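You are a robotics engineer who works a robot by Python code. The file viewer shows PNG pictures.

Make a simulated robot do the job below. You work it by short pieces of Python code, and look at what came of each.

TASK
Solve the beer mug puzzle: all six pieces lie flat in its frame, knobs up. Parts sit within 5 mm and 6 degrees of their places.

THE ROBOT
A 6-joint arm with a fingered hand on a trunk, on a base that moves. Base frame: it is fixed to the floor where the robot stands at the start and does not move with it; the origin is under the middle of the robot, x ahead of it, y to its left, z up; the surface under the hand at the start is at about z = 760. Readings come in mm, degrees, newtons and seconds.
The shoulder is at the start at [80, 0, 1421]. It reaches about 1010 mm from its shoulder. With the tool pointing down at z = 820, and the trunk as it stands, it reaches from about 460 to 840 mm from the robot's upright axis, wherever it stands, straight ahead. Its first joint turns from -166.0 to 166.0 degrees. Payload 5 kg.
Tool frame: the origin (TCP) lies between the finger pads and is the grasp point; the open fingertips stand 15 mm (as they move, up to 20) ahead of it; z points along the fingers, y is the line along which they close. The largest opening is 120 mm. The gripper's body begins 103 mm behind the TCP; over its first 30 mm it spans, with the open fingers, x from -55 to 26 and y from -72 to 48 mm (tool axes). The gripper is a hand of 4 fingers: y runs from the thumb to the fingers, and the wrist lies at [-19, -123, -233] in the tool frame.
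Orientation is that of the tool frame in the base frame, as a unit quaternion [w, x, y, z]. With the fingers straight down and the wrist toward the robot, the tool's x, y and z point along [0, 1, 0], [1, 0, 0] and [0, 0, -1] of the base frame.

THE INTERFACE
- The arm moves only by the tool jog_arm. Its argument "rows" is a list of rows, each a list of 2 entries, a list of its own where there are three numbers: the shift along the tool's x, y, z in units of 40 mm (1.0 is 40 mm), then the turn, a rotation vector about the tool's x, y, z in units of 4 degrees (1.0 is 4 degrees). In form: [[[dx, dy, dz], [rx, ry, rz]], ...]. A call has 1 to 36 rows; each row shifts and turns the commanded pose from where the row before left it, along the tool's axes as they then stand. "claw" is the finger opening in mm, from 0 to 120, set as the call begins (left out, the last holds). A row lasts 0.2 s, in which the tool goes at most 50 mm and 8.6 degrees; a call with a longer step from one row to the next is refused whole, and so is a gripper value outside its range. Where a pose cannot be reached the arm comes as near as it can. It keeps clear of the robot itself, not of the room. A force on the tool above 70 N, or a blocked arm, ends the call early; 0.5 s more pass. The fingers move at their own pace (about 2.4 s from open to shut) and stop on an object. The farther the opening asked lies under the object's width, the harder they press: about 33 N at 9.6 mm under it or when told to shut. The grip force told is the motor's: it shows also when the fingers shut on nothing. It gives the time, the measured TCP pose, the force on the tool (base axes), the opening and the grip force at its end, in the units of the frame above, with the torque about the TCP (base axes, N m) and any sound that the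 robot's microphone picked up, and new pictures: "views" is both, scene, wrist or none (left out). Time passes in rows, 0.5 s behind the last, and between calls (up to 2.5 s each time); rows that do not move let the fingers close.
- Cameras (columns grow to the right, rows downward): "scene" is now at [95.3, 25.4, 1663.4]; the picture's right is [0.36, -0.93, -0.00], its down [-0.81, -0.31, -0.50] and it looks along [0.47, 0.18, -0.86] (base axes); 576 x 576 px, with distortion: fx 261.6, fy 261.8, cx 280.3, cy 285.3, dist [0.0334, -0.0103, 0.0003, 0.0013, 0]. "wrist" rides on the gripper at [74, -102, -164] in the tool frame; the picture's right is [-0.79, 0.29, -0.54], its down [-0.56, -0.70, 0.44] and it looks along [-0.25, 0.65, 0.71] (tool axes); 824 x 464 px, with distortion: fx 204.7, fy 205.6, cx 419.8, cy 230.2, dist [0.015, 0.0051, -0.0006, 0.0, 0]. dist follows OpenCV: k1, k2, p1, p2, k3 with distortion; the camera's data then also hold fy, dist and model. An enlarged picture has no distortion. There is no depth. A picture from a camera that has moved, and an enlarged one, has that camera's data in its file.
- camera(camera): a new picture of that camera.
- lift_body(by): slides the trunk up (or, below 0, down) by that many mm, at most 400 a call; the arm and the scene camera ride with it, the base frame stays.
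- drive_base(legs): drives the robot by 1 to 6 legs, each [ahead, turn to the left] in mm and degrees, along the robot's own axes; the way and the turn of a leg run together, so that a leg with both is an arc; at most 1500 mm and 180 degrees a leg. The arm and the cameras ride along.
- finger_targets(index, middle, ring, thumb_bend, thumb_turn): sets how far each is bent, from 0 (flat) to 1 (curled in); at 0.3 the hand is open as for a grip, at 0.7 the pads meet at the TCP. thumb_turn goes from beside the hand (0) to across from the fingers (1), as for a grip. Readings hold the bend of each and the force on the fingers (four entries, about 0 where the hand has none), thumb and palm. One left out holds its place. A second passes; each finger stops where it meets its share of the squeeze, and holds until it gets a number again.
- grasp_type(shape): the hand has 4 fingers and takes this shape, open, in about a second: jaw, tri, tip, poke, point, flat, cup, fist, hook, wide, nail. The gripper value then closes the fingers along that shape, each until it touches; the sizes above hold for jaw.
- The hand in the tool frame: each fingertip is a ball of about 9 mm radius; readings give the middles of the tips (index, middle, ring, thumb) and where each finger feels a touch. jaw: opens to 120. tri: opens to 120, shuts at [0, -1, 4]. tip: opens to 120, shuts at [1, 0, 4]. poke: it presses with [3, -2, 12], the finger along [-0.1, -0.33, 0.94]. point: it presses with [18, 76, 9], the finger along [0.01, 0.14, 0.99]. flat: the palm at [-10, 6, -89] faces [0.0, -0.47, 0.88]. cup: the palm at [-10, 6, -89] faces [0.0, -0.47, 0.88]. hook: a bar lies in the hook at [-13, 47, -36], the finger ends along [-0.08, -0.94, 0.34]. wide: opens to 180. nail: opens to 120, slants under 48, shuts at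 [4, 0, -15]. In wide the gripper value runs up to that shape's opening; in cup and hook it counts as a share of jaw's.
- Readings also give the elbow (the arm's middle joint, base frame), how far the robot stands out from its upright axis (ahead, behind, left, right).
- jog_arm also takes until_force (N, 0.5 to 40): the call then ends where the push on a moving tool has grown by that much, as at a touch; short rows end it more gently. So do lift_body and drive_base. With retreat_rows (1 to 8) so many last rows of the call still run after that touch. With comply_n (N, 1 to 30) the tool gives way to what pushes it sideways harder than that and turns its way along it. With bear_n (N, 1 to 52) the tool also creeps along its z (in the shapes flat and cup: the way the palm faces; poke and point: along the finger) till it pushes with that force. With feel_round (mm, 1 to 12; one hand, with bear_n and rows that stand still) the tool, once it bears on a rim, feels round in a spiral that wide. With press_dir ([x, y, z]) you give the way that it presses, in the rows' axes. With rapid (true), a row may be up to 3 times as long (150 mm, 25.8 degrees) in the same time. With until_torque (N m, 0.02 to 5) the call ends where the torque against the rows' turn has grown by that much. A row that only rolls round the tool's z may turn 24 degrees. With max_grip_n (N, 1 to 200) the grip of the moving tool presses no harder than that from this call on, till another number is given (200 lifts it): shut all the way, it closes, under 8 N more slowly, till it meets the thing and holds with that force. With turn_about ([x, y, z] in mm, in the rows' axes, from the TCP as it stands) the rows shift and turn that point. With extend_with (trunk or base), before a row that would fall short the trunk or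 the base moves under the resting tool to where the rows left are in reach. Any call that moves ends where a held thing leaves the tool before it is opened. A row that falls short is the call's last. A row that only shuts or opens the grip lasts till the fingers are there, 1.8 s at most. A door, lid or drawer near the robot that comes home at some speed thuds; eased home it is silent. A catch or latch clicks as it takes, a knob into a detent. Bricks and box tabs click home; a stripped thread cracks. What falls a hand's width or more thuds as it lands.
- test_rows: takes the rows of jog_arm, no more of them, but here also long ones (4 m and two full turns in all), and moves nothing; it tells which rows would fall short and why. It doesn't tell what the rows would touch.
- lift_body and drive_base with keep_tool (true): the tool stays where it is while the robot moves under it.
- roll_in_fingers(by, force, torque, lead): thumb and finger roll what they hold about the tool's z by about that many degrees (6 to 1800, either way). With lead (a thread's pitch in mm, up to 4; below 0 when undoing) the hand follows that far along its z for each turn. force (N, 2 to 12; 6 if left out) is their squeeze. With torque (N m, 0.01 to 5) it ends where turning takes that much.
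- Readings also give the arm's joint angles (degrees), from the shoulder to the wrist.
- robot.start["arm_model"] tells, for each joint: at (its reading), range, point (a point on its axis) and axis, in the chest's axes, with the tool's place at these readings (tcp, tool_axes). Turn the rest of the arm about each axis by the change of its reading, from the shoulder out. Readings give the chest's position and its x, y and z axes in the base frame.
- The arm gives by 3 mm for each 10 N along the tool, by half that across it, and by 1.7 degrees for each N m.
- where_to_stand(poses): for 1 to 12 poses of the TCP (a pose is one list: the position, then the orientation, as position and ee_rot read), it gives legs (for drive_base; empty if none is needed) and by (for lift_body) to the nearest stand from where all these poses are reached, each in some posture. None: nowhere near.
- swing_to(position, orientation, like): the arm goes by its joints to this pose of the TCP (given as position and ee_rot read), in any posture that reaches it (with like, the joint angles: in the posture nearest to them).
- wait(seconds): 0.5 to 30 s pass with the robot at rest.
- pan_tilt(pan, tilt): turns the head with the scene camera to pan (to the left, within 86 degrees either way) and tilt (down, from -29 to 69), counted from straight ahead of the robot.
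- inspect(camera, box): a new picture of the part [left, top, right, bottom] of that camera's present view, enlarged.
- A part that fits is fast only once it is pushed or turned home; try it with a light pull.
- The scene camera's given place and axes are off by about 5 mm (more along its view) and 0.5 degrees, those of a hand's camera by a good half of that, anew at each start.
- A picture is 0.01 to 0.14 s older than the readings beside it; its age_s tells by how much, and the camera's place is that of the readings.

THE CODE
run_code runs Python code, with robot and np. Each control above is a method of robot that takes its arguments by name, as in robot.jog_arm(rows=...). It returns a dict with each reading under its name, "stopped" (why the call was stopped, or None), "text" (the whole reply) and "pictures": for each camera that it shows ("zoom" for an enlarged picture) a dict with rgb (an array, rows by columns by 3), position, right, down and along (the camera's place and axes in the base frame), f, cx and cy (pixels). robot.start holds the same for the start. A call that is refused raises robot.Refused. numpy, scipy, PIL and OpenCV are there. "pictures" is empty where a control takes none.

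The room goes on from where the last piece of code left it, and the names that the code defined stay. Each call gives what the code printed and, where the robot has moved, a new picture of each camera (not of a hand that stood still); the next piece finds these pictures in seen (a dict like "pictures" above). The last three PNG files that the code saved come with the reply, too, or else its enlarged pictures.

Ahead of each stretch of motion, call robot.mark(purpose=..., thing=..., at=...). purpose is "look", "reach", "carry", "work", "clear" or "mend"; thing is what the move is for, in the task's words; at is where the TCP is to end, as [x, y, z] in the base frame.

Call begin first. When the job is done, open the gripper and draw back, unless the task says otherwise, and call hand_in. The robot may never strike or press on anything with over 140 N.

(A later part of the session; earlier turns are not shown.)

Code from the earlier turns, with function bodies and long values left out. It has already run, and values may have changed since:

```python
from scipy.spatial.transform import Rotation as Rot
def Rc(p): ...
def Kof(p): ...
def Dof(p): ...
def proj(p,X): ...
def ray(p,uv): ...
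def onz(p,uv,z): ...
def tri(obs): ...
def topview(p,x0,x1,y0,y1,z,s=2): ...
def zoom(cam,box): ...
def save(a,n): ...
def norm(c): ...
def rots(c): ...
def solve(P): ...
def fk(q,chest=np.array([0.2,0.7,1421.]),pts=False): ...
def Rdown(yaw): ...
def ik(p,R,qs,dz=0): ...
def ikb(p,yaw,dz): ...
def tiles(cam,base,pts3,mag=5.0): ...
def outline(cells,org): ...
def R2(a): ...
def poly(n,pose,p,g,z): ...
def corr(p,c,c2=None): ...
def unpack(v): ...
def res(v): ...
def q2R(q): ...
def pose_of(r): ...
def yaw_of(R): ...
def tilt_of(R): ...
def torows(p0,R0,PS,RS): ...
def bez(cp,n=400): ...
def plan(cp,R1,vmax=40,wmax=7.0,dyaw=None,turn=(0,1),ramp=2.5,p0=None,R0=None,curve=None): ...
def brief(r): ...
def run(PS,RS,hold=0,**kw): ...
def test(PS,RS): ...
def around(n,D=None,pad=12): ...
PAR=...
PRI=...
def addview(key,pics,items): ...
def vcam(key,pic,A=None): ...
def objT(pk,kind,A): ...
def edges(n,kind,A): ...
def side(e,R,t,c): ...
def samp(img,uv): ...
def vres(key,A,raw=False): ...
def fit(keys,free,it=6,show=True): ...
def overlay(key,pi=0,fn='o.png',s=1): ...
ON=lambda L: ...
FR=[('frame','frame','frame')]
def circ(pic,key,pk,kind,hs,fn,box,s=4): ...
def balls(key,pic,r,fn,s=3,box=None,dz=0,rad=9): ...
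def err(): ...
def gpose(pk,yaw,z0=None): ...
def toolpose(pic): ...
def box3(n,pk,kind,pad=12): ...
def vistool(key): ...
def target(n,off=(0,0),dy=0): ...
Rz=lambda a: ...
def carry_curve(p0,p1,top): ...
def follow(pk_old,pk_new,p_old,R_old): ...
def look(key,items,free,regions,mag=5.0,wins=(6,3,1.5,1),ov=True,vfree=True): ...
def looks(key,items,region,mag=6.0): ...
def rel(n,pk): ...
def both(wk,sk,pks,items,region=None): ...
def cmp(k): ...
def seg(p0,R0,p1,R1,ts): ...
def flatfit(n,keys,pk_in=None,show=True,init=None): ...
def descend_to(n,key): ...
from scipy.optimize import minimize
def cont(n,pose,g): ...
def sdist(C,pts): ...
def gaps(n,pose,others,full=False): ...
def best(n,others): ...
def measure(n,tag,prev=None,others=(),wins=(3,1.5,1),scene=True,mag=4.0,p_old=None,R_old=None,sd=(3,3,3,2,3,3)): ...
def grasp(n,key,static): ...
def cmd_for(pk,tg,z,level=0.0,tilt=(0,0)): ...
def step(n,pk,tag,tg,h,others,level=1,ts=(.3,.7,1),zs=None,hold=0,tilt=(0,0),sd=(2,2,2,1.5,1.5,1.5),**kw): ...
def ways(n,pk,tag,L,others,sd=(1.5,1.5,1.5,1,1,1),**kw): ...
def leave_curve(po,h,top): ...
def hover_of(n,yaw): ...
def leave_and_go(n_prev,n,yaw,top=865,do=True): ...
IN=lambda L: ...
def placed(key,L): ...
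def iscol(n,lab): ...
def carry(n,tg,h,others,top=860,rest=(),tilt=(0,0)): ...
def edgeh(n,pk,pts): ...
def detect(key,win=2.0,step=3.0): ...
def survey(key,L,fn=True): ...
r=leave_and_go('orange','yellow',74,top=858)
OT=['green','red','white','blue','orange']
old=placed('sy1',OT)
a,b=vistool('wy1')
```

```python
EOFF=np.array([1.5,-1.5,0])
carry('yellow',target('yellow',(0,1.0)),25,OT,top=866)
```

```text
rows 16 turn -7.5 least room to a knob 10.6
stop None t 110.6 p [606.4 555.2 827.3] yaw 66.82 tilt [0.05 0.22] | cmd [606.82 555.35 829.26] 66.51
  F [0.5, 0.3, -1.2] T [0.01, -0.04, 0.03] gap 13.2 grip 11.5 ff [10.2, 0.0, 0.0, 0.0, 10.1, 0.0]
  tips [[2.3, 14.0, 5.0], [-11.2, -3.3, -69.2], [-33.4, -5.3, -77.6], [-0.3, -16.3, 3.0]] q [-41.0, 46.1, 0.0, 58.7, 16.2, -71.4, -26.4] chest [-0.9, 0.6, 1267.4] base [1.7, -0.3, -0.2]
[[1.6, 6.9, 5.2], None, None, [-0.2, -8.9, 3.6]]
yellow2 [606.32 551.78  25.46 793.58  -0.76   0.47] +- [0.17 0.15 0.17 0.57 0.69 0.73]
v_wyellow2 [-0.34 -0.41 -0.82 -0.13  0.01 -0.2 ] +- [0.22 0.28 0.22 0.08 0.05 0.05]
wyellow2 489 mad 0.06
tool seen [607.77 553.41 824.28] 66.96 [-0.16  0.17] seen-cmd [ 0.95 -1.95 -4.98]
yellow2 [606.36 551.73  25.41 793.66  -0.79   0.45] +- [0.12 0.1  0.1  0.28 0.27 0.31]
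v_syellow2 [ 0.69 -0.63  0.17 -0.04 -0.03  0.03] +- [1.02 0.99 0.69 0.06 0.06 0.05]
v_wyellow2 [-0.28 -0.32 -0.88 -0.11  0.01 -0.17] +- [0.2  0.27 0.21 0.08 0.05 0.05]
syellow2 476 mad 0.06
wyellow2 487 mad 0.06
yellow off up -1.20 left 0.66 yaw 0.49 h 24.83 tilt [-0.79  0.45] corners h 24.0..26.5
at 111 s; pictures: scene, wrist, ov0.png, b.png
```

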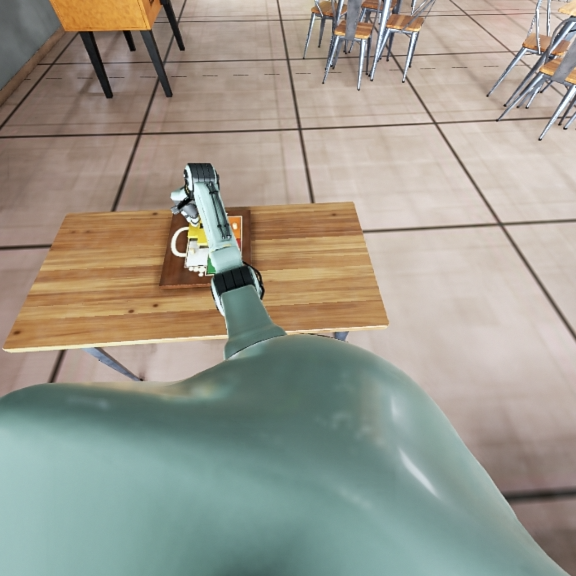

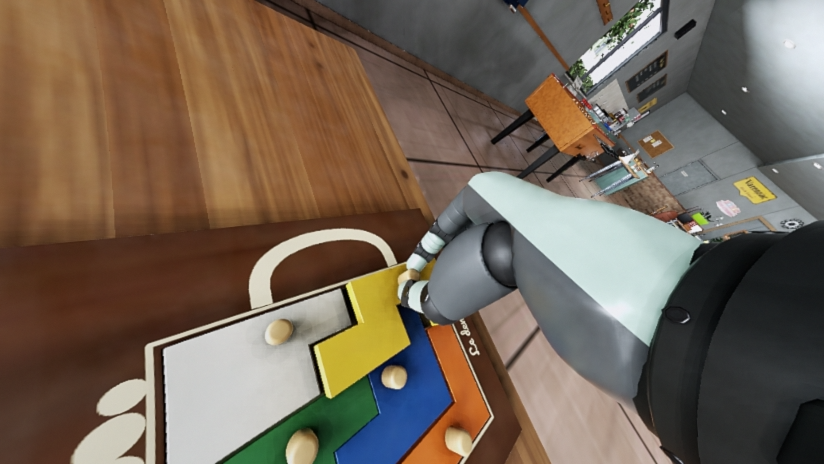

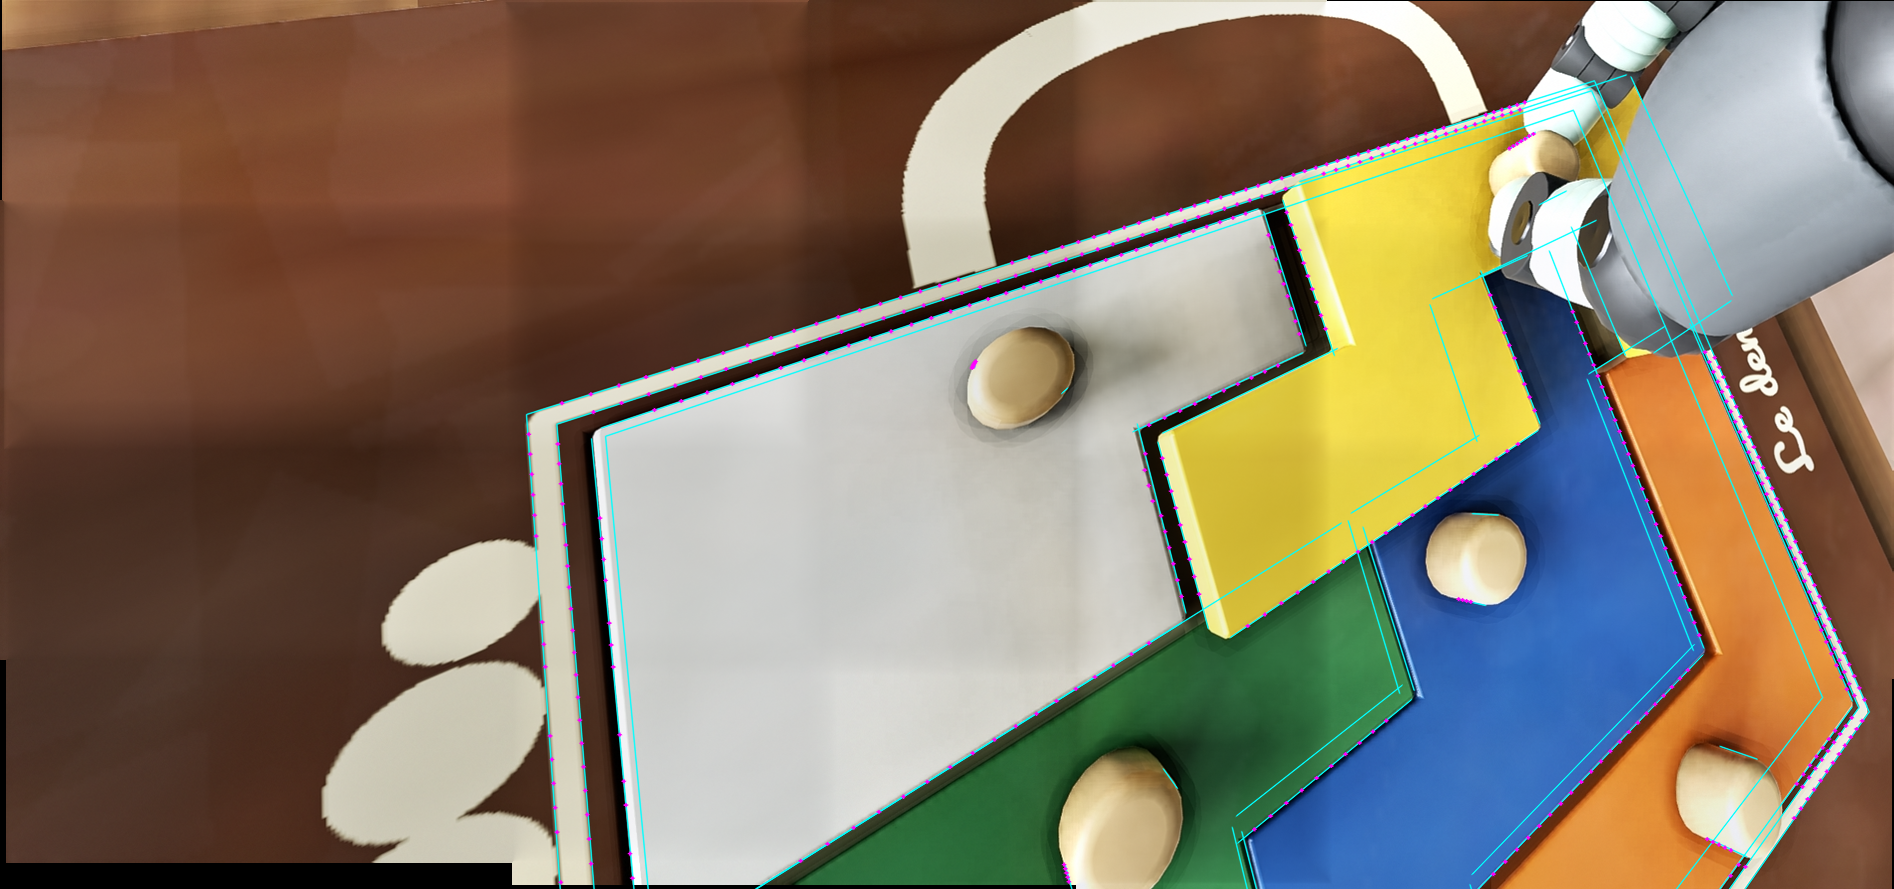

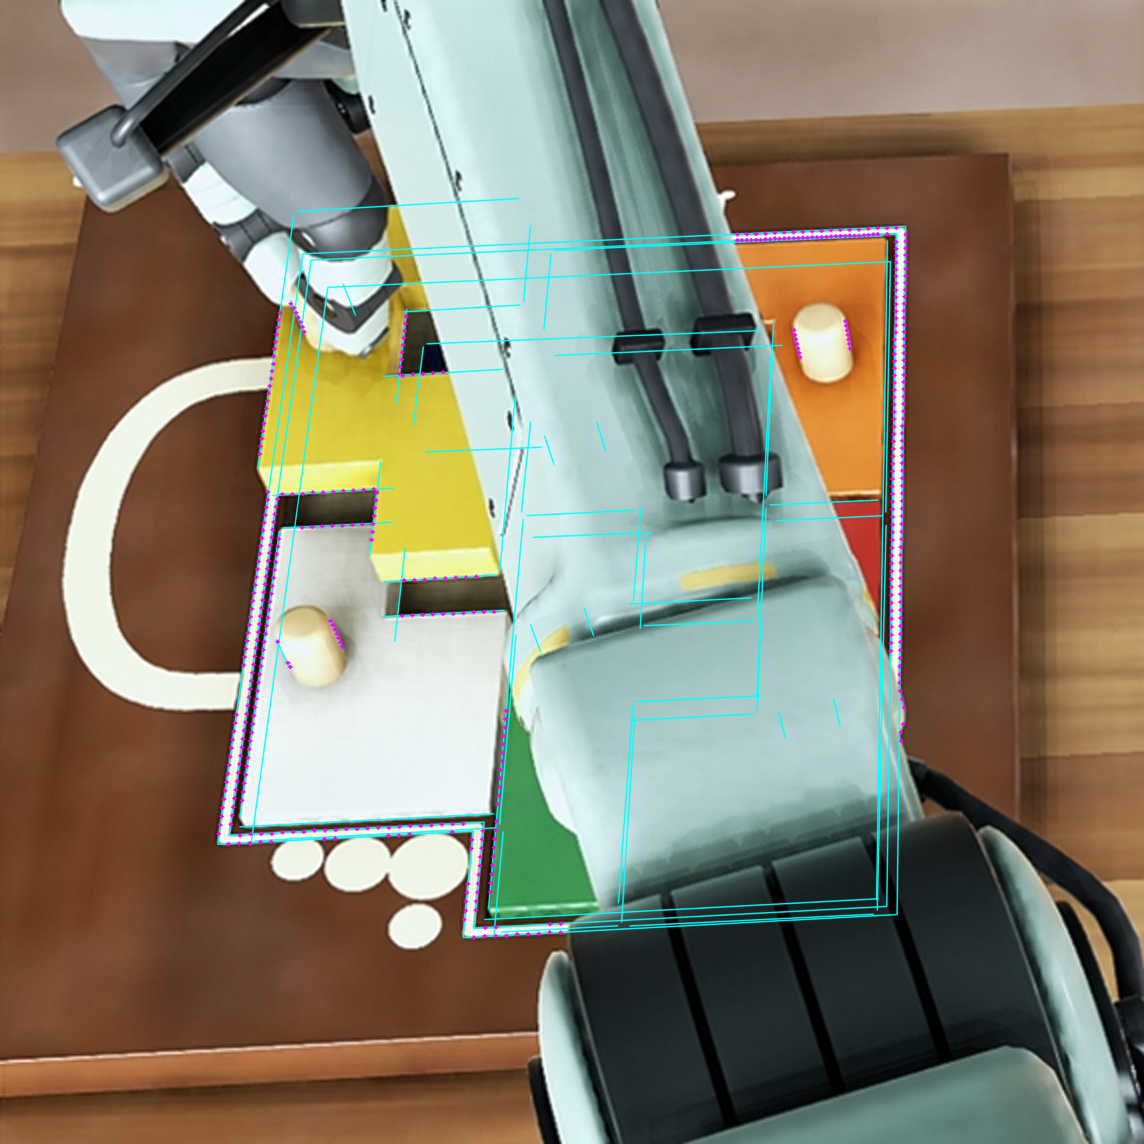

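```python
def best_nowall(n,others):
    def f(x):
        C=cont(n,target(n,x[:2],x[2]),.5);g=[]
        for m in others:
            O=cont(m,PAR[m+'_in'],.5);g+=[-sdist(O,C),-sdist(C,O)]
        return np.log(np.exp(-8*np.clip(np.concatenate(g),-5,10)).sum())/8+.01*(x**2).sum()
    r=minimize(f,np.array([0,.8,0]),method='Nelder-Mead',options=dict(initial_simplex=np.array([0,.8,0])+np.r_[np.zeros((1,3)),np.eye(3)*.4],xatol=.01,fatol=.001))
    print('best vs pieces',r.x,gaps(n,target(n,r.x[:2],r.x[2]),others));return r.x
ks=['wyellow2','syellow2']
for m in OT:PRI[m+'_in']=(PAR[m+'_in'].copy(),np.array([.2,.2,.15]))
fit(ks,['yellow2','blue_in','white_in','green_in']+['v_'+k for k in ks],show=False)
for m in OT:rel(m,m+'_in')
x=best_nowall('yellow',OT)
step('yellow','yellow2','3',target('yellow',x[:2],x[2]),13.9,OT,ts=(.3,.7,1,1),zs=(.15,.45,.8,1))
YP={'top left':(53.5,17.5),'top right':(53.5,-53.5),'low left':(-53.5,17.5),'foot l':(-89.5,-18.5),'foot r':(-89.5,-53.5),'notch low':(-18.5,-53.5)}
edgeh('yellow','yellow3',YP)
```

```text
green off up -0.07 left 0.08 yaw 0.06
red off up -0.54 left -0.38 yaw -0.32
white off up -0.17 left 0.92 yaw 0.04
blue off up -0.75 left 0.75 yaw -0.48
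orange off up 1.15 left -0.82 yaw -0.13
best vs pieces [-0.12  0.66 -0.21] {'wall': 0.15, 'green': 1.72, 'red': 53.32, 'white': 0.81, 'blue': 0.73, 'orange': 2.4}
move [  0.71   0.03 -10.92] turn -0.70
stop None t 111.7 p [607.  553.8 817.3] yaw 65.88 tilt [ 1.05 -0.58] | cmd [607.53 555.38 818.34] 65.81
  F [0.6, 0.7, -0.1] T [0.03, 0.01, 0.0] gap 13.2 grip 11.7 ff [10.2, 0.0, 0.0, 0.0, 10.3, 0.0]
  tips [[2.3, 14.0, 5.0], [-11.2, -3.3, -69.2], [-33.4, -5.3, -77.6], [-0.3, -16.3, 3.0]] q [-41.1, 44.9, 0.0, 58.8, 16.0, -68.9, -26.0] chest [-0.8, 0.7, 1267.4] base [1.7, -0.3, -0.2]
[[1.4, 7.1, 4.9], None, None, [1.0, -9.4, 3.5]]
yellow3 [607.67 552.56  23.29 782.37   0.48  -0.41] +- [0.18 0.18 0.21 0.62 0.61 0.68]
v_wyellow3 [ 1.13  1.01 -1.91 -0.15 -0.03 -0.21] +- [0.24 0.28 0.22 0.08 0.05 0.06]
wyellow3 412 mad 0.04
tool seen [609.06 553.51 812.84] 65.98 [ 0.71 -0.57] seen-cmd [ 1.54 -1.87 -5.5 ]
yellow3 [607.71 552.52  23.25 782.36   0.39  -0.31] +- [0.14 0.13 0.11 0.35 0.26 0.33]
v_syellow3 [ 0.39 -0.58  0.39 -0.03 -0.02  0.04] +- [1.01 0.98 0.69 0.06 0.06 0.05]
v_wyellow3 [ 1.23  1.08 -1.96 -0.13 -0.04 -0.18] +- [0.22 0.27 0.21 0.08 0.05 0.05]
syellow3 501 mad 0.07
wyellow3 414 mad 0.04
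yellow off up 0.36 left 0.80 yaw -1.68 h 13.53 tilt [ 0.39 -0.31] corners h 12.6..14.0
{'wall': -1.36, 'green': 3.24, 'red': 54.56, 'white': -1.49, 'blue': 0.38, 'orange': 1.19}
   top left off [ 0.85 -0.78] h 14.0
   top right off [-1.23 -0.75] h 13.7
   low left off [0.9  2.36] h 13.2
   foot l off [-0.14  3.43] h 12.8
   foot r off [-1.16  3.44] h 12.6
   notch low off [-1.19  1.36] h 13.2
at 112 s; pictures: scene, wrist, ov0.png
```

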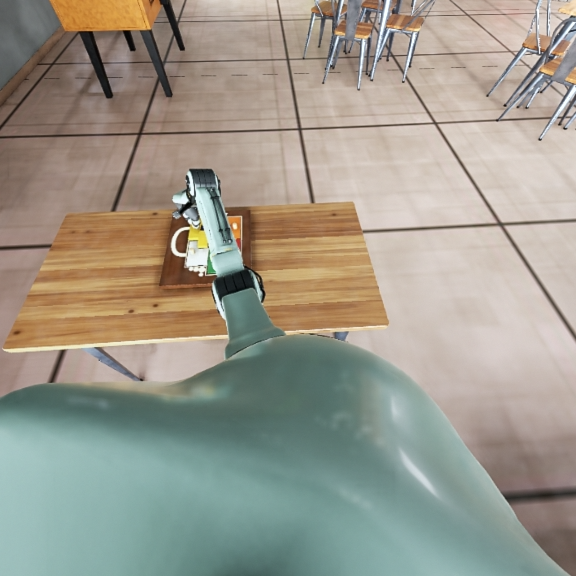

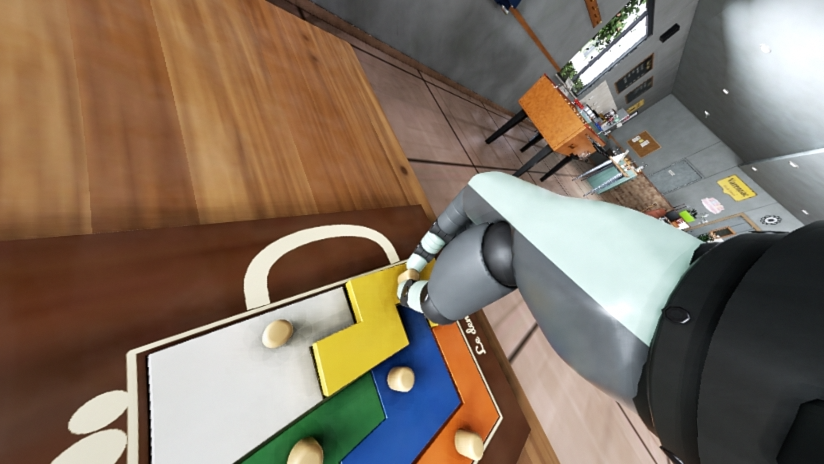

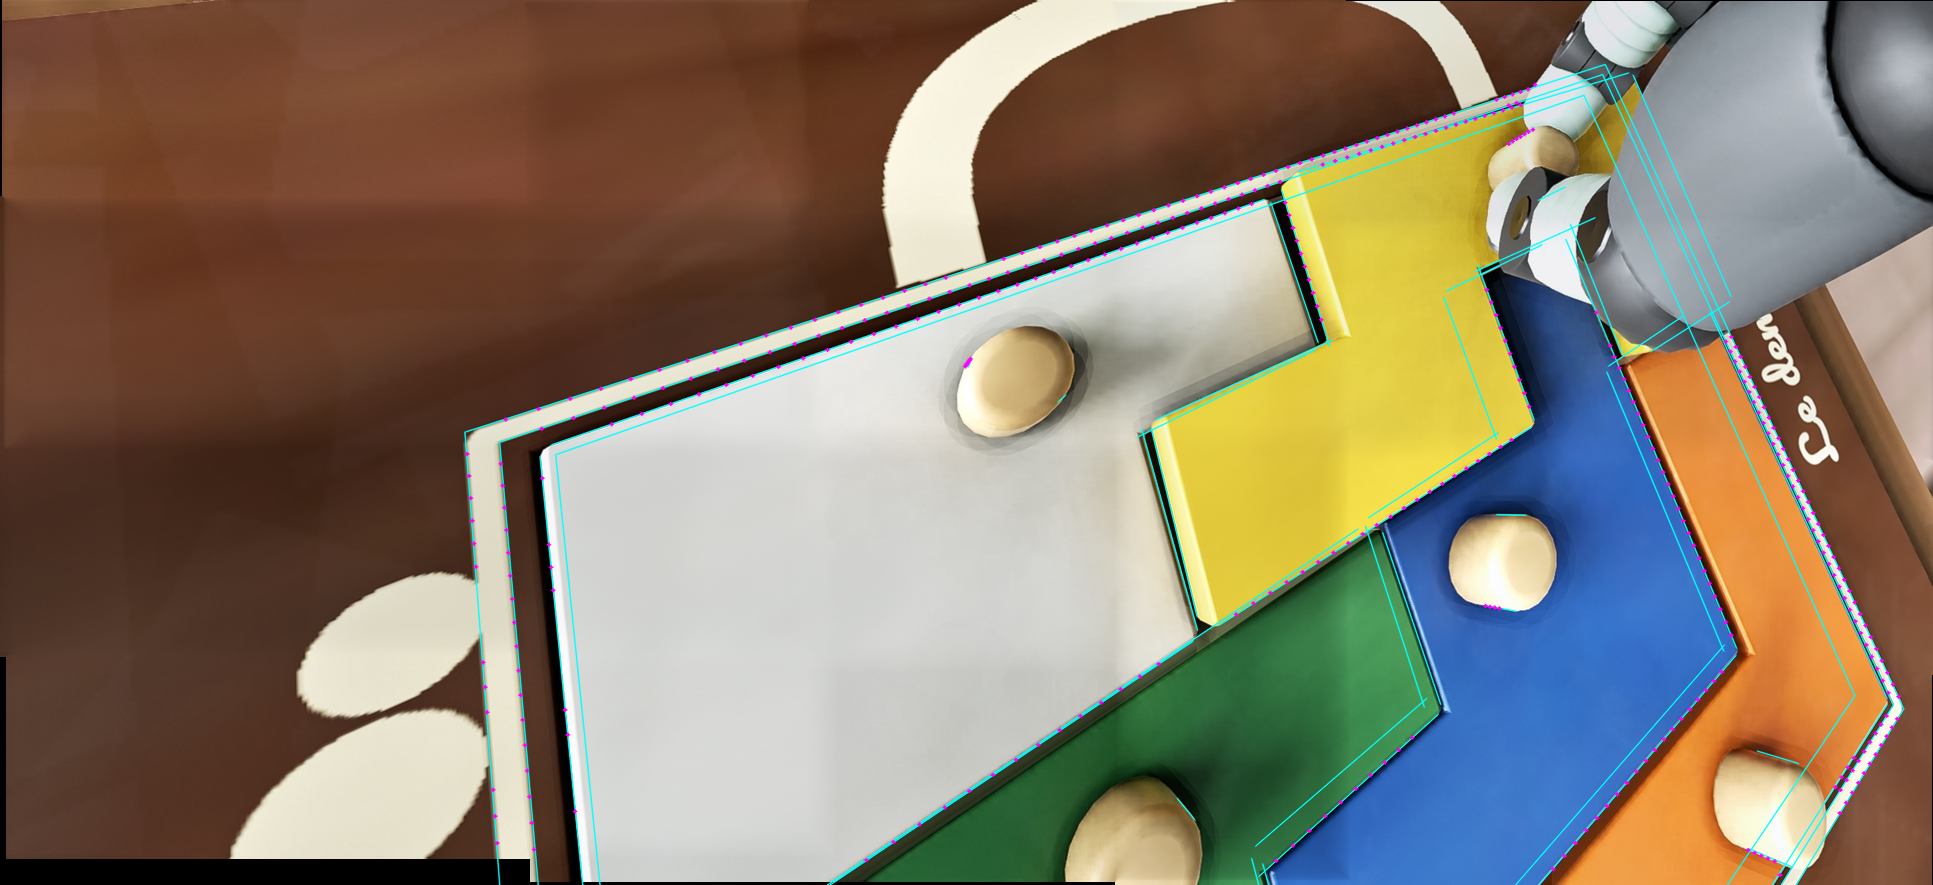

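```python
def inhand(pk):
    a,b=vistool('w'+pk);R,t=objT(pk,'free',PAR);Rr=Rdown(0)@b.T@R
    y=np.degrees(np.arctan2(Rr[1,0],Rr[0,0]));print(pk,'in hand',b.T@(t+R[:,2]*24-a),'yaw %.2f'%y,'tilt',np.degrees(Rot.from_matrix(Rr@Rz(-y)).as_rotvec())[:2])
for k in('orange2','orange3','yellow2','yellow3'):inhand(k)
step('yellow','yellow3','4',target('yellow',(-.15,.7),-.2),13.9,OT,level=0,ts=(.35,.8,1))
inhand('yellow4');edgeh('yellow','yellow4',YP)
```

```text
orange2 in hand [ 2.82 -2.12  5.06] yaw 104.90 tilt [2.22 1.41]
orange3 in hand [ 2.73 -2.05  4.89] yaw 104.94 tilt [2.24 1.65]
yellow2 in hand [ 0.62 -1.66  6.71] yaw -41.55 tilt [-0.01  0.75]
yellow3 in hand [ 0.95 -1.75  6.51] yaw -42.72 tilt [0.09 0.42]
move [-0.5  -0.31  0.37] turn 1.48
stop None t 112.6 p [605.7 553.6 817.3] yaw 67.40 tilt [ 0.81 -0.04] | cmd [607.03 555.07 818.71] 67.28
  F [0.5, 0.8, -0.3] T [-0.01, -0.01, -0.01] gap 13.2 grip 11.9 ff [10.3, 0.0, 0.1, 0.0, 10.3, 0.0]
  tips [[2.3, 14.0, 5.0], [-11.2, -3.3, -69.2], [-33.4, -5.3, -77.6], [-0.3, -16.3, 3.0]] q [-40.9, 45.4, 0.0, 58.0, 17.1, -69.5, -27.5] chest [-0.7, 0.7, 1267.4] base [1.7, -0.3, -0.2]
[[1.9, 6.8, 4.6], None, None, [1.1, -7.9, 2.9]]
yellow4 [606.16 552.58  24.68 782.89   0.26   0.11] +- [0.16 0.13 0.15 0.49 0.59 0.66]
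v_wyellow4 [ 0.61  1.47  0.42 -0.12  0.05 -0.11] +- [0.23 0.27 0.21 0.08 0.05 0.06]
wyellow4 440 mad 0.03
tool seen [607.73 553.61 813.56] 67.33 [ 0.64 -0.12] seen-cmd [ 0.7  -1.46 -5.15]
yellow4 [606.16 552.55  24.64 782.81   0.16   0.28] +- [0.11 0.09 0.09 0.23 0.25 0.24]
v_syellow4 [ 0.66 -0.4   0.27 -0.02 -0.03  0.03] +- [0.99 0.97 0.69 0.05 0.06 0.05]
v_wyellow4 [ 0.66  1.51  0.4  -0.11  0.05 -0.1 ] +- [0.22 0.26 0.2  0.08 0.05 0.05]
syellow4 511 mad 0.06
wyellow4 440 mad 0.03
yellow off up -1.03 left 1.48 yaw -0.29 h 13.98 tilt [0.16 0.28] corners h 13.5..14.2
{'wall': -0.75, 'green': 2.61, 'red': 53.34, 'white': -0.16, 'blue': 0.18, 'orange': 3.15}
yellow4 in hand [ 0.91 -1.67  6.76] yaw -42.69 tilt [0.18 0.6 ]
   top left off [-0.94  1.21] h 13.9
   top right off [-1.3   1.21] h 13.6
   low left off [-0.94  1.75] h 14.2
   foot l off [-1.12  1.93] h 14.2
   foot r off [-1.3   1.93] h 14.0
   notch low off [-1.3   1.57] h 13.8
at 113 s; pictures: scene, wrist, ov0.png
```

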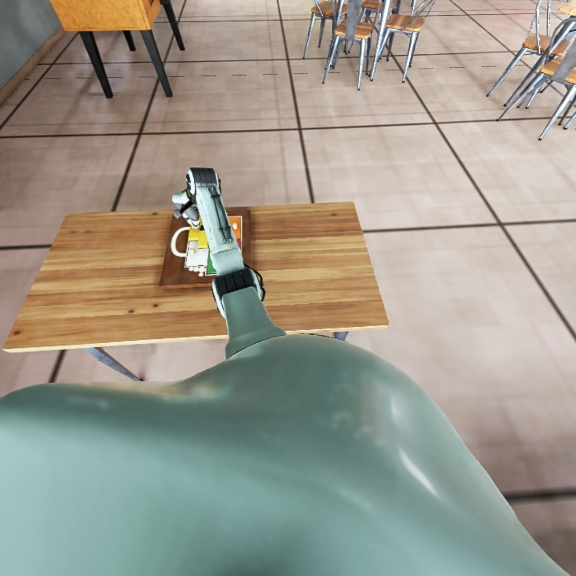

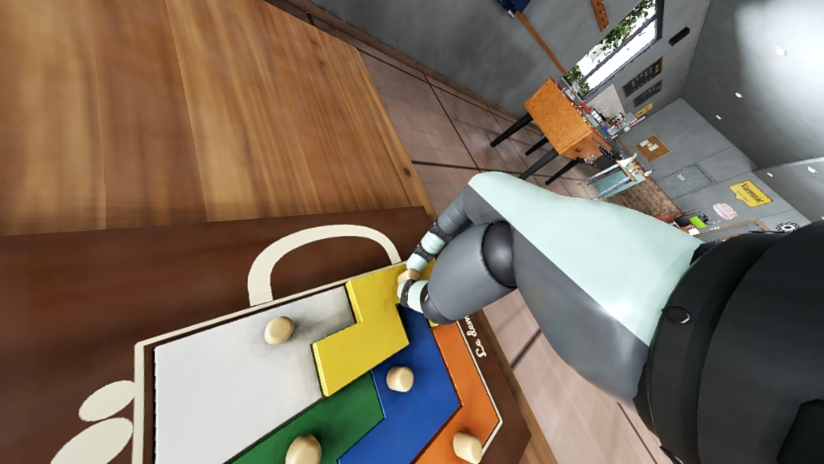

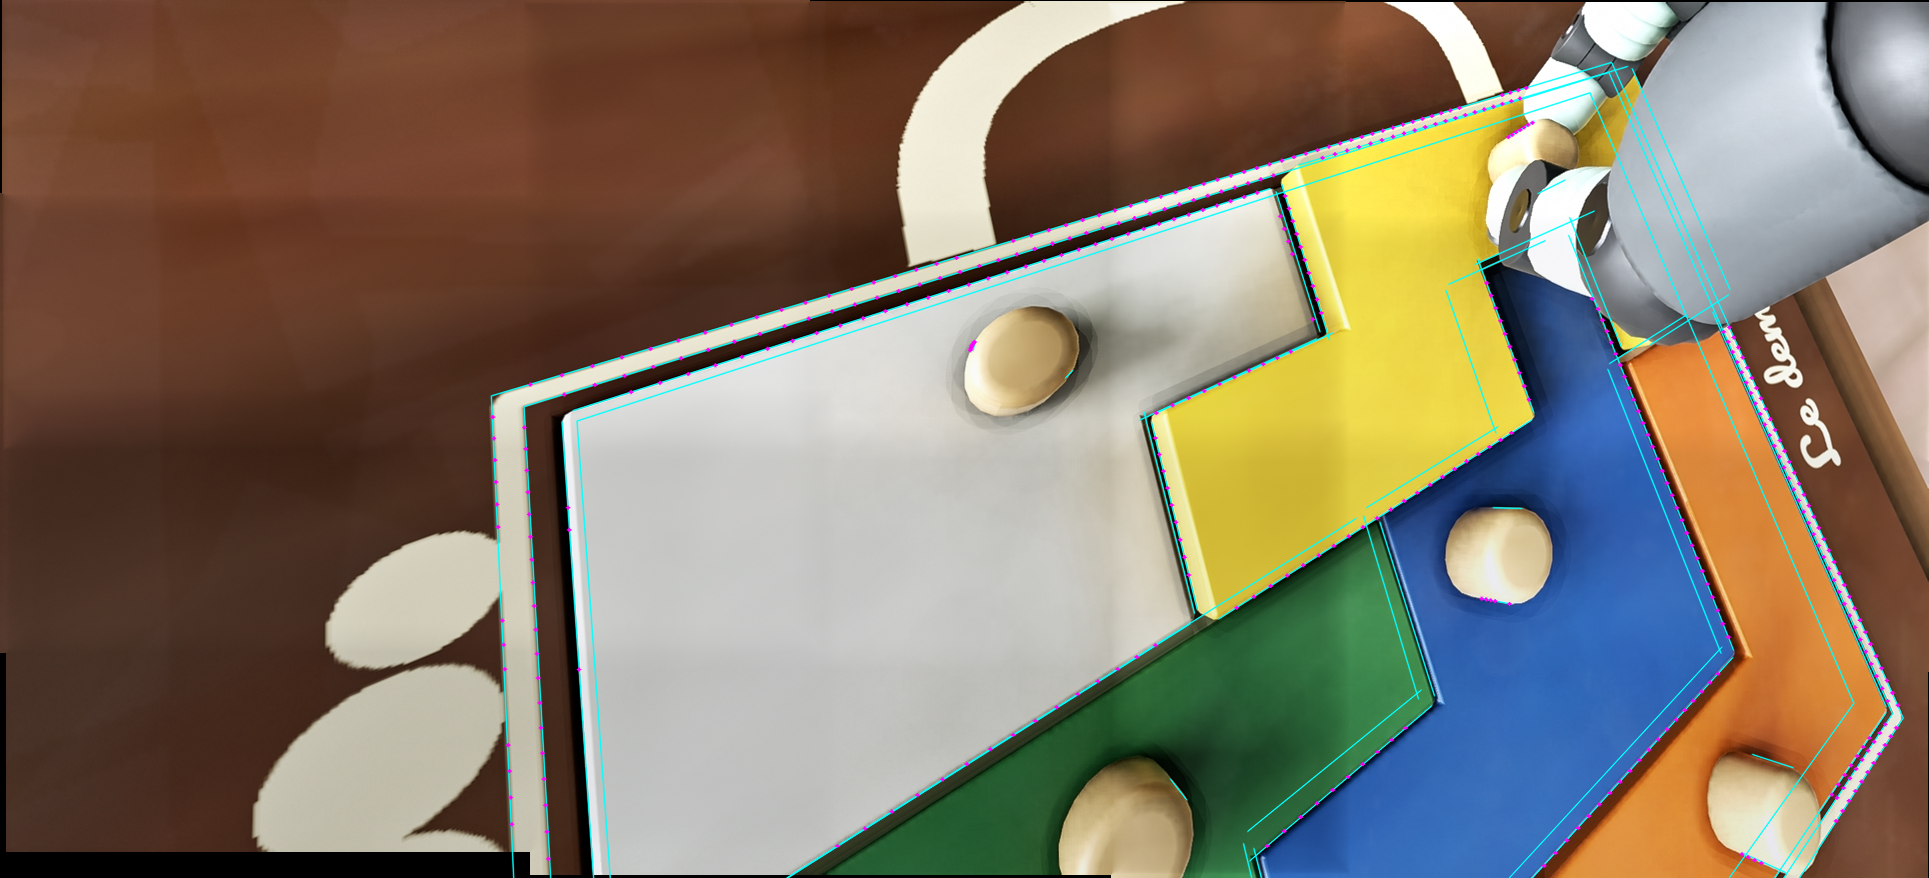

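```python
step('yellow','yellow4','5',target('yellow',(-.4,.6),-.25),12.7,OT,level=0,ts=(.6,1,1),zs=(.15,.55,1))
inhand('yellow5');edgeh('yellow','yellow5',YP)
```

```text
move [ 0.94 -0.53 -1.28] turn 0.04
stop None t 113.5 p [606.9 552.9 816.2] yaw 67.40 tilt [ 0.81 -0.04] | cmd [607.97 554.54 817.44] 67.32
  F [-0.2, 0.1, -1.4] T [0.01, -0.03, -0.02] gap 13.2 grip 12.3 ff [10.3, 0.0, 0.0, 0.1, 10.3, 0.1]
  tips [[2.3, 14.0, 5.0], [-11.2, -3.3, -69.2], [-33.4, -5.3, -77.6], [-0.3, -16.3, 3.0]] q [-40.8, 45.3, 0.0, 57.9, 17.1, -69.3, -27.6] chest [-0.7, 0.6, 1267.4] base [1.7, -0.3, -0.2]
[[2.2, 7.1, 5.0], None, None, [1.0, -8.9, 3.1]]
yellow5 [606.86 551.4   24.63 781.84   0.45   0.37] +- [0.2  0.2  0.2  0.65 0.59 0.74]
v_wyellow5 [ 0.09  2.14  0.15 -0.05  0.06 -0.12] +- [0.24 0.25 0.19 0.07 0.05 0.05]
wyellow5 434 mad 0.04
tool seen [608.58 552.4  812.21] 67.29 [ 0.66 -0.09] seen-cmd [ 0.61 -2.13 -5.22]
yellow5 [606.76 551.43  24.67 782.16   0.75   0.25] +- [0.16 0.15 0.12 0.4  0.31 0.35]
v_syellow5 [ 0.43 -0.43  0.39 -0.02 -0.01  0.04] +- [1.03 1.   0.69 0.06 0.06 0.05]
v_wyellow5 [ 0.01  2.13  0.15 -0.05  0.07 -0.14] +- [0.22 0.24 0.19 0.07 0.05 0.05]
syellow5 471 mad 0.08
wyellow5 433 mad 0.04
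yellow off up -0.96 left 0.21 yaw -0.26 h 13.33 tilt [0.75 0.25] corners h 12.5..13.7
{'wall': 0.55, 'green': 1.32, 'red': 52.45, 'white': -0.06, 'blue': 0.27, 'orange': 1.91}
yellow5 in hand [ 1.04 -1.91  6.02] yaw -42.63 tilt [0.36 0.05]
   top left off [-0.88 -0.03] h 13.7
   top right off [-1.2  -0.02] h 12.7
   low left off [-0.88  0.45] h 13.5
   foot l off [-1.04  0.62] h 12.9
   foot r off [-1.19  0.62] h 12.5
   notch low off [-1.2  0.3] h 12.6
at 114 s; pictures: scene, wrist, ov0.png
```

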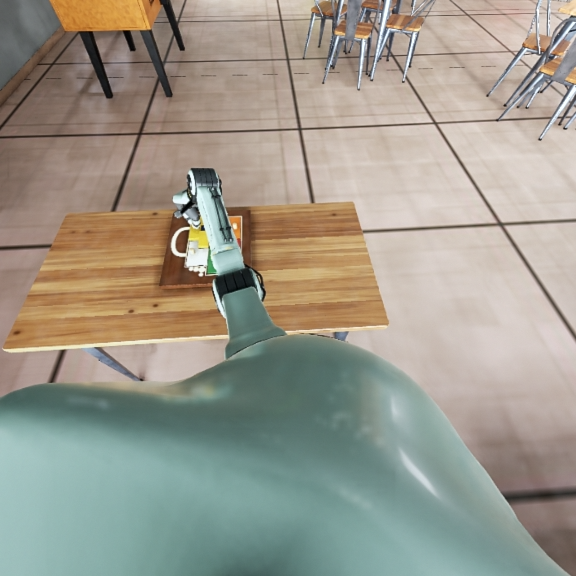

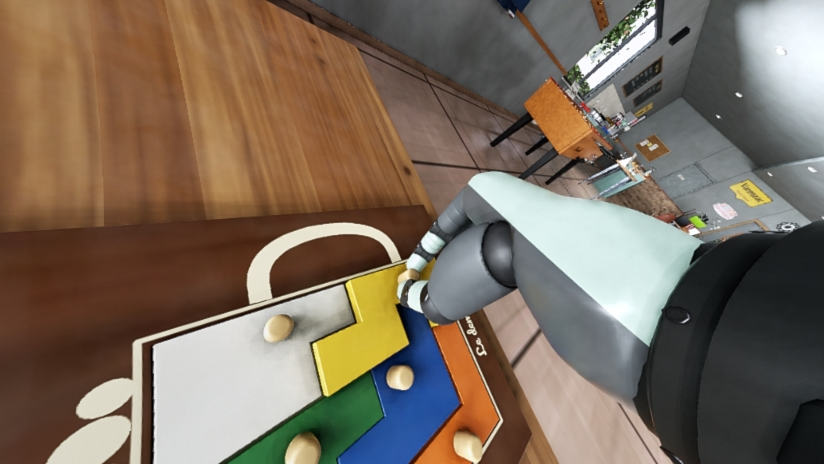

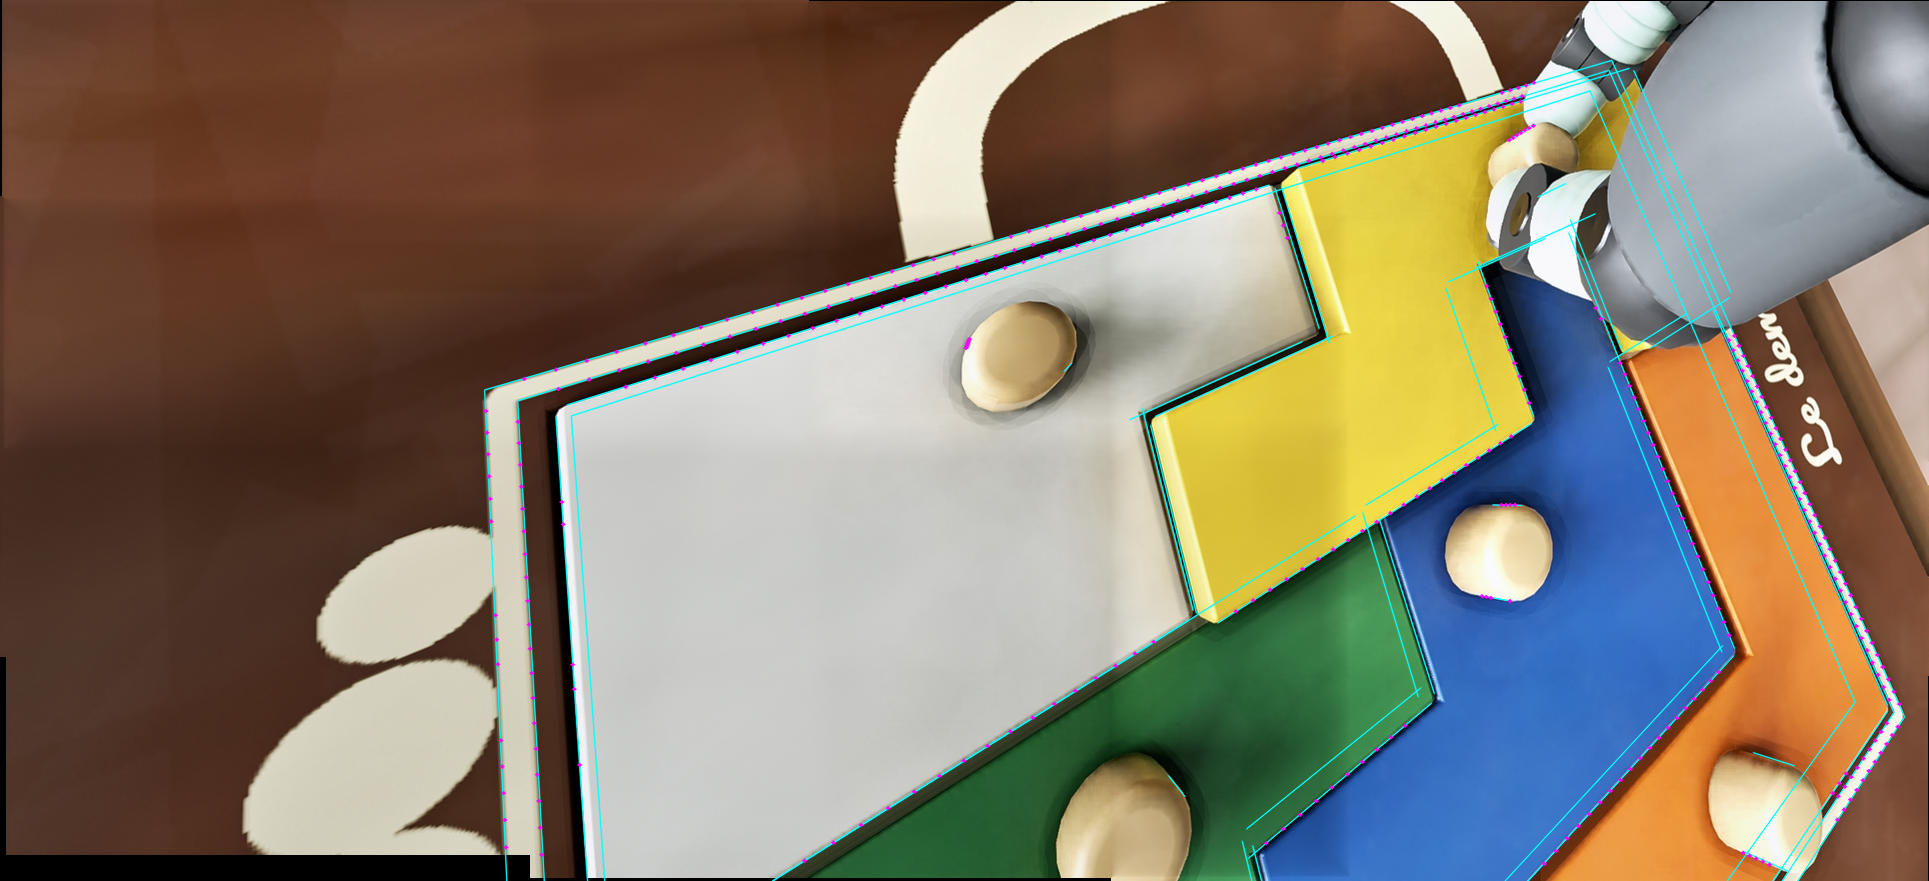

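```python
ways('yellow','yellow5','6',[(-.3,.5,-.25,13.3,0),(-.1,.65,-.25,12.9,0),(-.1,.65,-.25,11.6,0),(-.1,.65,-.25,10.4,0)],OT)
inhand('yellow6');edgeh('yellow','yellow6',YP)
```

```text
stop None t 114.6 p [608.2 552.6 812.7] yaw 67.40 tilt [ 0.81 -0.04] | cmd [608.56 555.29 814.5 ] 67.33
  F [-0.7, 0.6, -1.0] T [0.0, 0.0, 0.0] gap 13.2 grip 12.1 ff [10.3, 0.1, 0.0, 0.0, 10.3, 0.1]
  tips [[2.3, 14.0, 5.0], [-11.2, -3.3, -69.2], [-33.4, -5.3, -77.6], [-0.3, -16.3, 3.0]] q [-40.8, 45.5, 0.0, 57.1, 17.2, -68.7, -27.8] chest [-0.7, 0.6, 1267.4] base [1.7, -0.3, -0.2]
[[2.1, 6.6, 4.6], None, None, [1.7, -8.9, 1.8]]
yellow6 [607.78 552.3   24.65 778.99   0.71   0.32] +- [0.16 0.15 0.18 0.46 0.51 0.59]
v_wyellow6 [ 0.06  2.3  -1.12 -0.05  0.12 -0.04] +- [0.23 0.27 0.21 0.08 0.05 0.06]
wyellow6 433 mad 0.04
tool seen [609.46 553.2  809.32] 67.28 [ 0.73 -0.15] seen-cmd [ 0.9  -2.09 -5.18]
yellow6 [607.67 552.37  24.72 779.42   1.13   0.39] +- [0.14 0.12 0.12 0.38 0.36 0.43]
v_syellow6 [-0.21 -0.47  0.43 -0.03  0.02  0.04] +- [1.02 1.01 0.7  0.06 0.06 0.05]
v_wyellow6 [ 0.09  2.34 -1.18 -0.03  0.12 -0.03] +- [0.22 0.26 0.2  0.08 0.05 0.05]
syellow6 454 mad 0.11
wyellow6 437 mad 0.05
yellow off up 0.26 left 0.68 yaw -0.20 h 10.58 tilt [1.13 0.39] corners h 9.3..11.1
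yellow off up 0.14 left 0.62 yaw -0.30 h 10.95 tilt [1.29 0.17] corners h 9.2..11.7
green off up -0.07 left 0.15 yaw 0.13
red off up -0.54 left -0.38 yaw -0.32
white off up -0.08 left 0.96 yaw -0.09
blue off up -0.95 left 0.76 yaw -0.32
orange off up 1.71 left -0.77 yaw -0.37
{'wall': 0.1, 'green': 1.64, 'red': 53.52, 'white': 0.85, 'blue': 0.3, 'orange': 2.4}
yellow6 in hand [ 1.06 -2.06  5.57] yaw -42.63 tilt [ 0.54 -0.3 ]
   top left off [0.23 0.33] h 11.7
   top right off [-0.14  0.35] h 10.1
   low left off [0.23 0.9 ] h 11.0
   foot l off [0.04 1.1 ] h 10.0
   foot r off [-0.14  1.11] h 9.2
   notch low off [-0.14  0.73] h 9.7
at 115 s; pictures: scene, wrist, ov0.png
```

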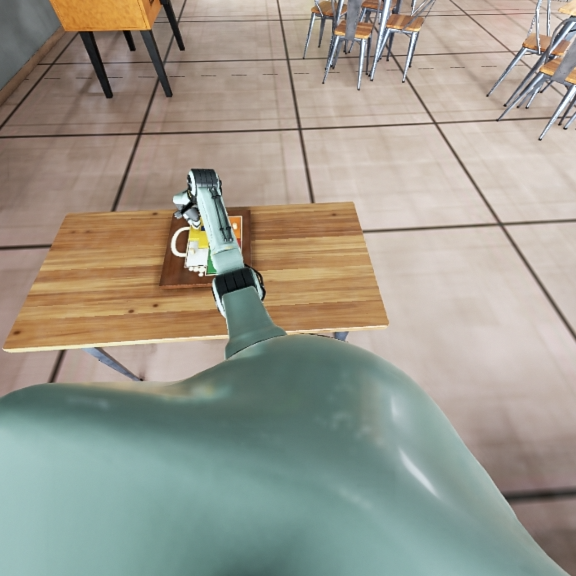

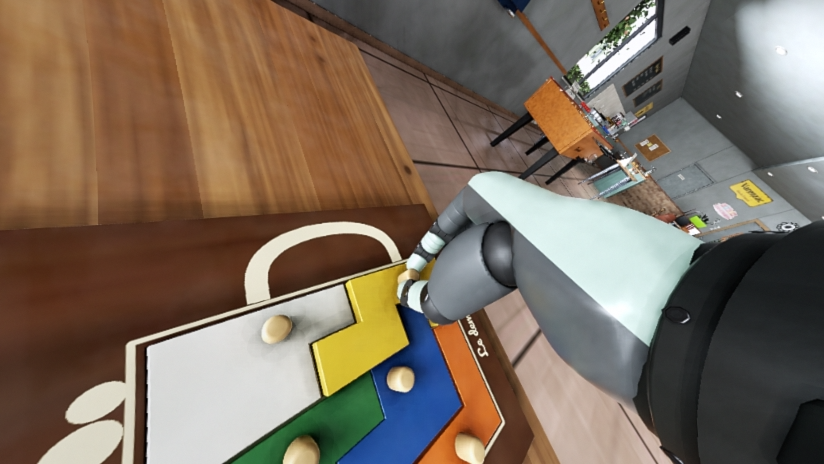

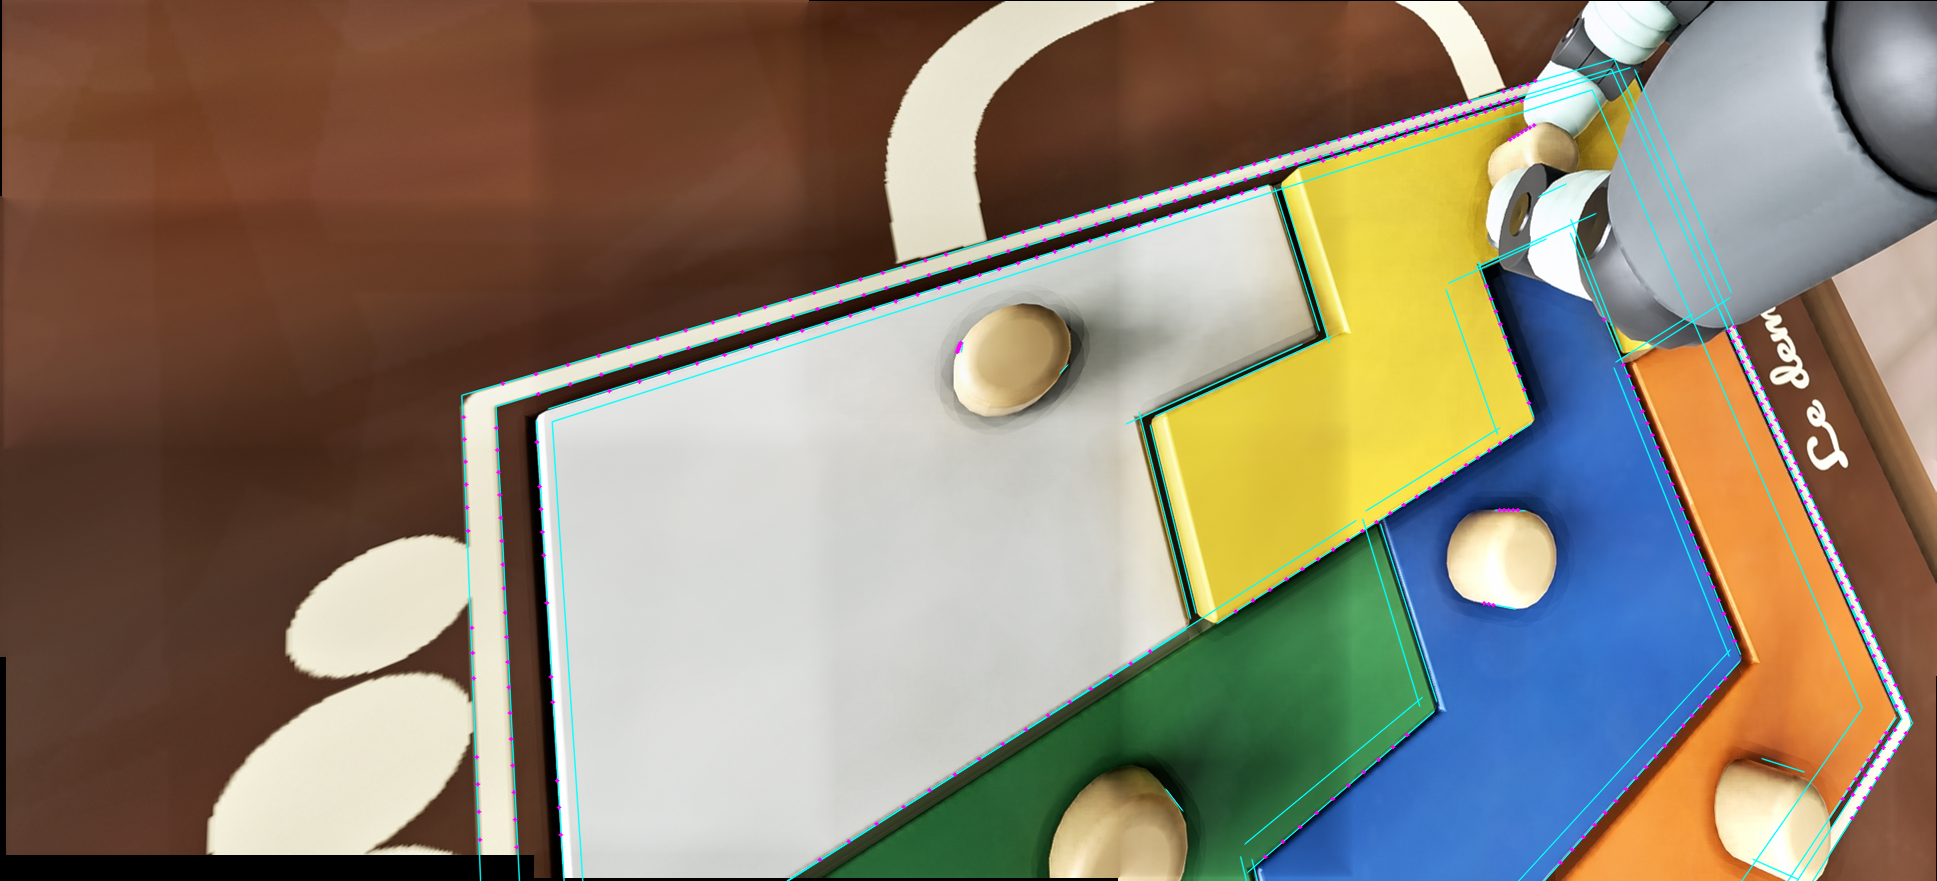

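```python
PAR['yellow6'][3]=PAR['zb'][0]+10.0;PAR['yellow6'][4:]=[.4,.2];PAR['yellow6'][:2]=target('yellow',(.2,.65))[:2]
ways('yellow','yellow6','7',[(0,.1,-.2,10,0),(-.2,-.25,-.1,9.8,0),(-.2,-.25,-.1,8.2,0),(-.2,-.2,-.1,5.6,0),(-.2,-.1,-.1,2.8,0),(-.2,0,-.1,.7,0),(-.2,0,-.1,-.4,0)],OT,sd=(1,1,1,.8,.8,.8),until_force=4)
inhand('yellow7');edgeh('yellow','yellow7',YP);overlay('syellow7',0,'b.png',2)
```

```text
stop None t 116.3 p [609.3 553.  803. ] yaw 67.74 tilt [ 0.97 -0.42] | cmd [608.46 554.54 804.1 ] 67.53
  F [0.1, 0.0, -0.8] T [-0.01, 0.03, 0.02] gap 13.2 grip 11.4 ff [10.2, 0.0, 0.1, 0.0, 10.4, 0.0]
  tips [[2.3, 14.0, 5.0], [-11.2, -3.3, -69.2], [-33.4, -5.3, -77.6], [-0.3, -16.3, 3.0]] q [-40.7, 45.0, 0.0, 56.1, 17.6, -67.1, -29.0] chest [-0.8, 0.5, 1267.4] base [1.7, -0.3, -0.2]
[[2.1, 7.4, 4.0], None, None, [0.7, -9.1, 2.8]]
yellow7 [608.   551.64  24.68 768.87   0.23   0.13] +- [0.19 0.19 0.18 0.48 0.46 0.54]
v_wyellow7 [-0.09  1.57 -1.15  0.03  0.08 -0.03] +- [0.19 0.23 0.17 0.07 0.05 0.05]
wyellow7 434 mad 0.04
tool seen [609.71 552.79 799.43] 67.75 [ 0.94 -0.56] seen-cmd [ 1.25 -1.75 -4.67]
yellow7 [608.07 551.62  24.67 768.94   0.23   0.01] +- [0.15 0.15 0.13 0.4  0.32 0.44]
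v_syellow7 [ 0.65 -0.31  0.22 -0.02 -0.03  0.04] +- [0.97 0.98 0.69 0.05 0.06 0.05]
v_wyellow7 [-0.    1.61 -1.17  0.04  0.08 -0.01] +- [0.19 0.23 0.17 0.07 0.05 0.05]
syellow7 493 mad 0.06
wyellow7 434 mad 0.04
yellow off up 0.31 left -0.16 yaw -0.26 h 0.11 tilt [0.23 0.01] corners h -0.2..0.3
yellow off up 0.37 left -0.21 yaw -0.21 h 0.10 tilt [0.17 0.13] corners h -0.1..0.2
green off up -0.07 left -0.03 yaw 0.01
red off up -0.54 left -0.38 yaw -0.32
white off up -0.24 left 0.86 yaw -0.21
blue off up -0.68 left 0.59 yaw -0.37
orange off up 1.95 left -0.67 yaw -0.35
{'wall': 0.57, 'green': 1.01, 'red': 53.04, 'white': 1.61, 'blue': 0.26, 'orange': 1.49}
yellow7 in hand [ 1.1 -1.9  6.6] yaw -43.05 tilt [0.22 0.89]
   top left off [ 0.43 -0.4 ] h 0.1
   top right off [ 0.17 -0.4 ] h -0.1
   low left off [ 0.43 -0.01] h 0.2
   foot l off [0.3  0.12] h 0.1
   foot r off [0.17 0.12] h -0.0
   notch low off [ 0.17 -0.14] h -0.1
at 116 s; pictures: scene, wrist, ov0.png, b.png
```

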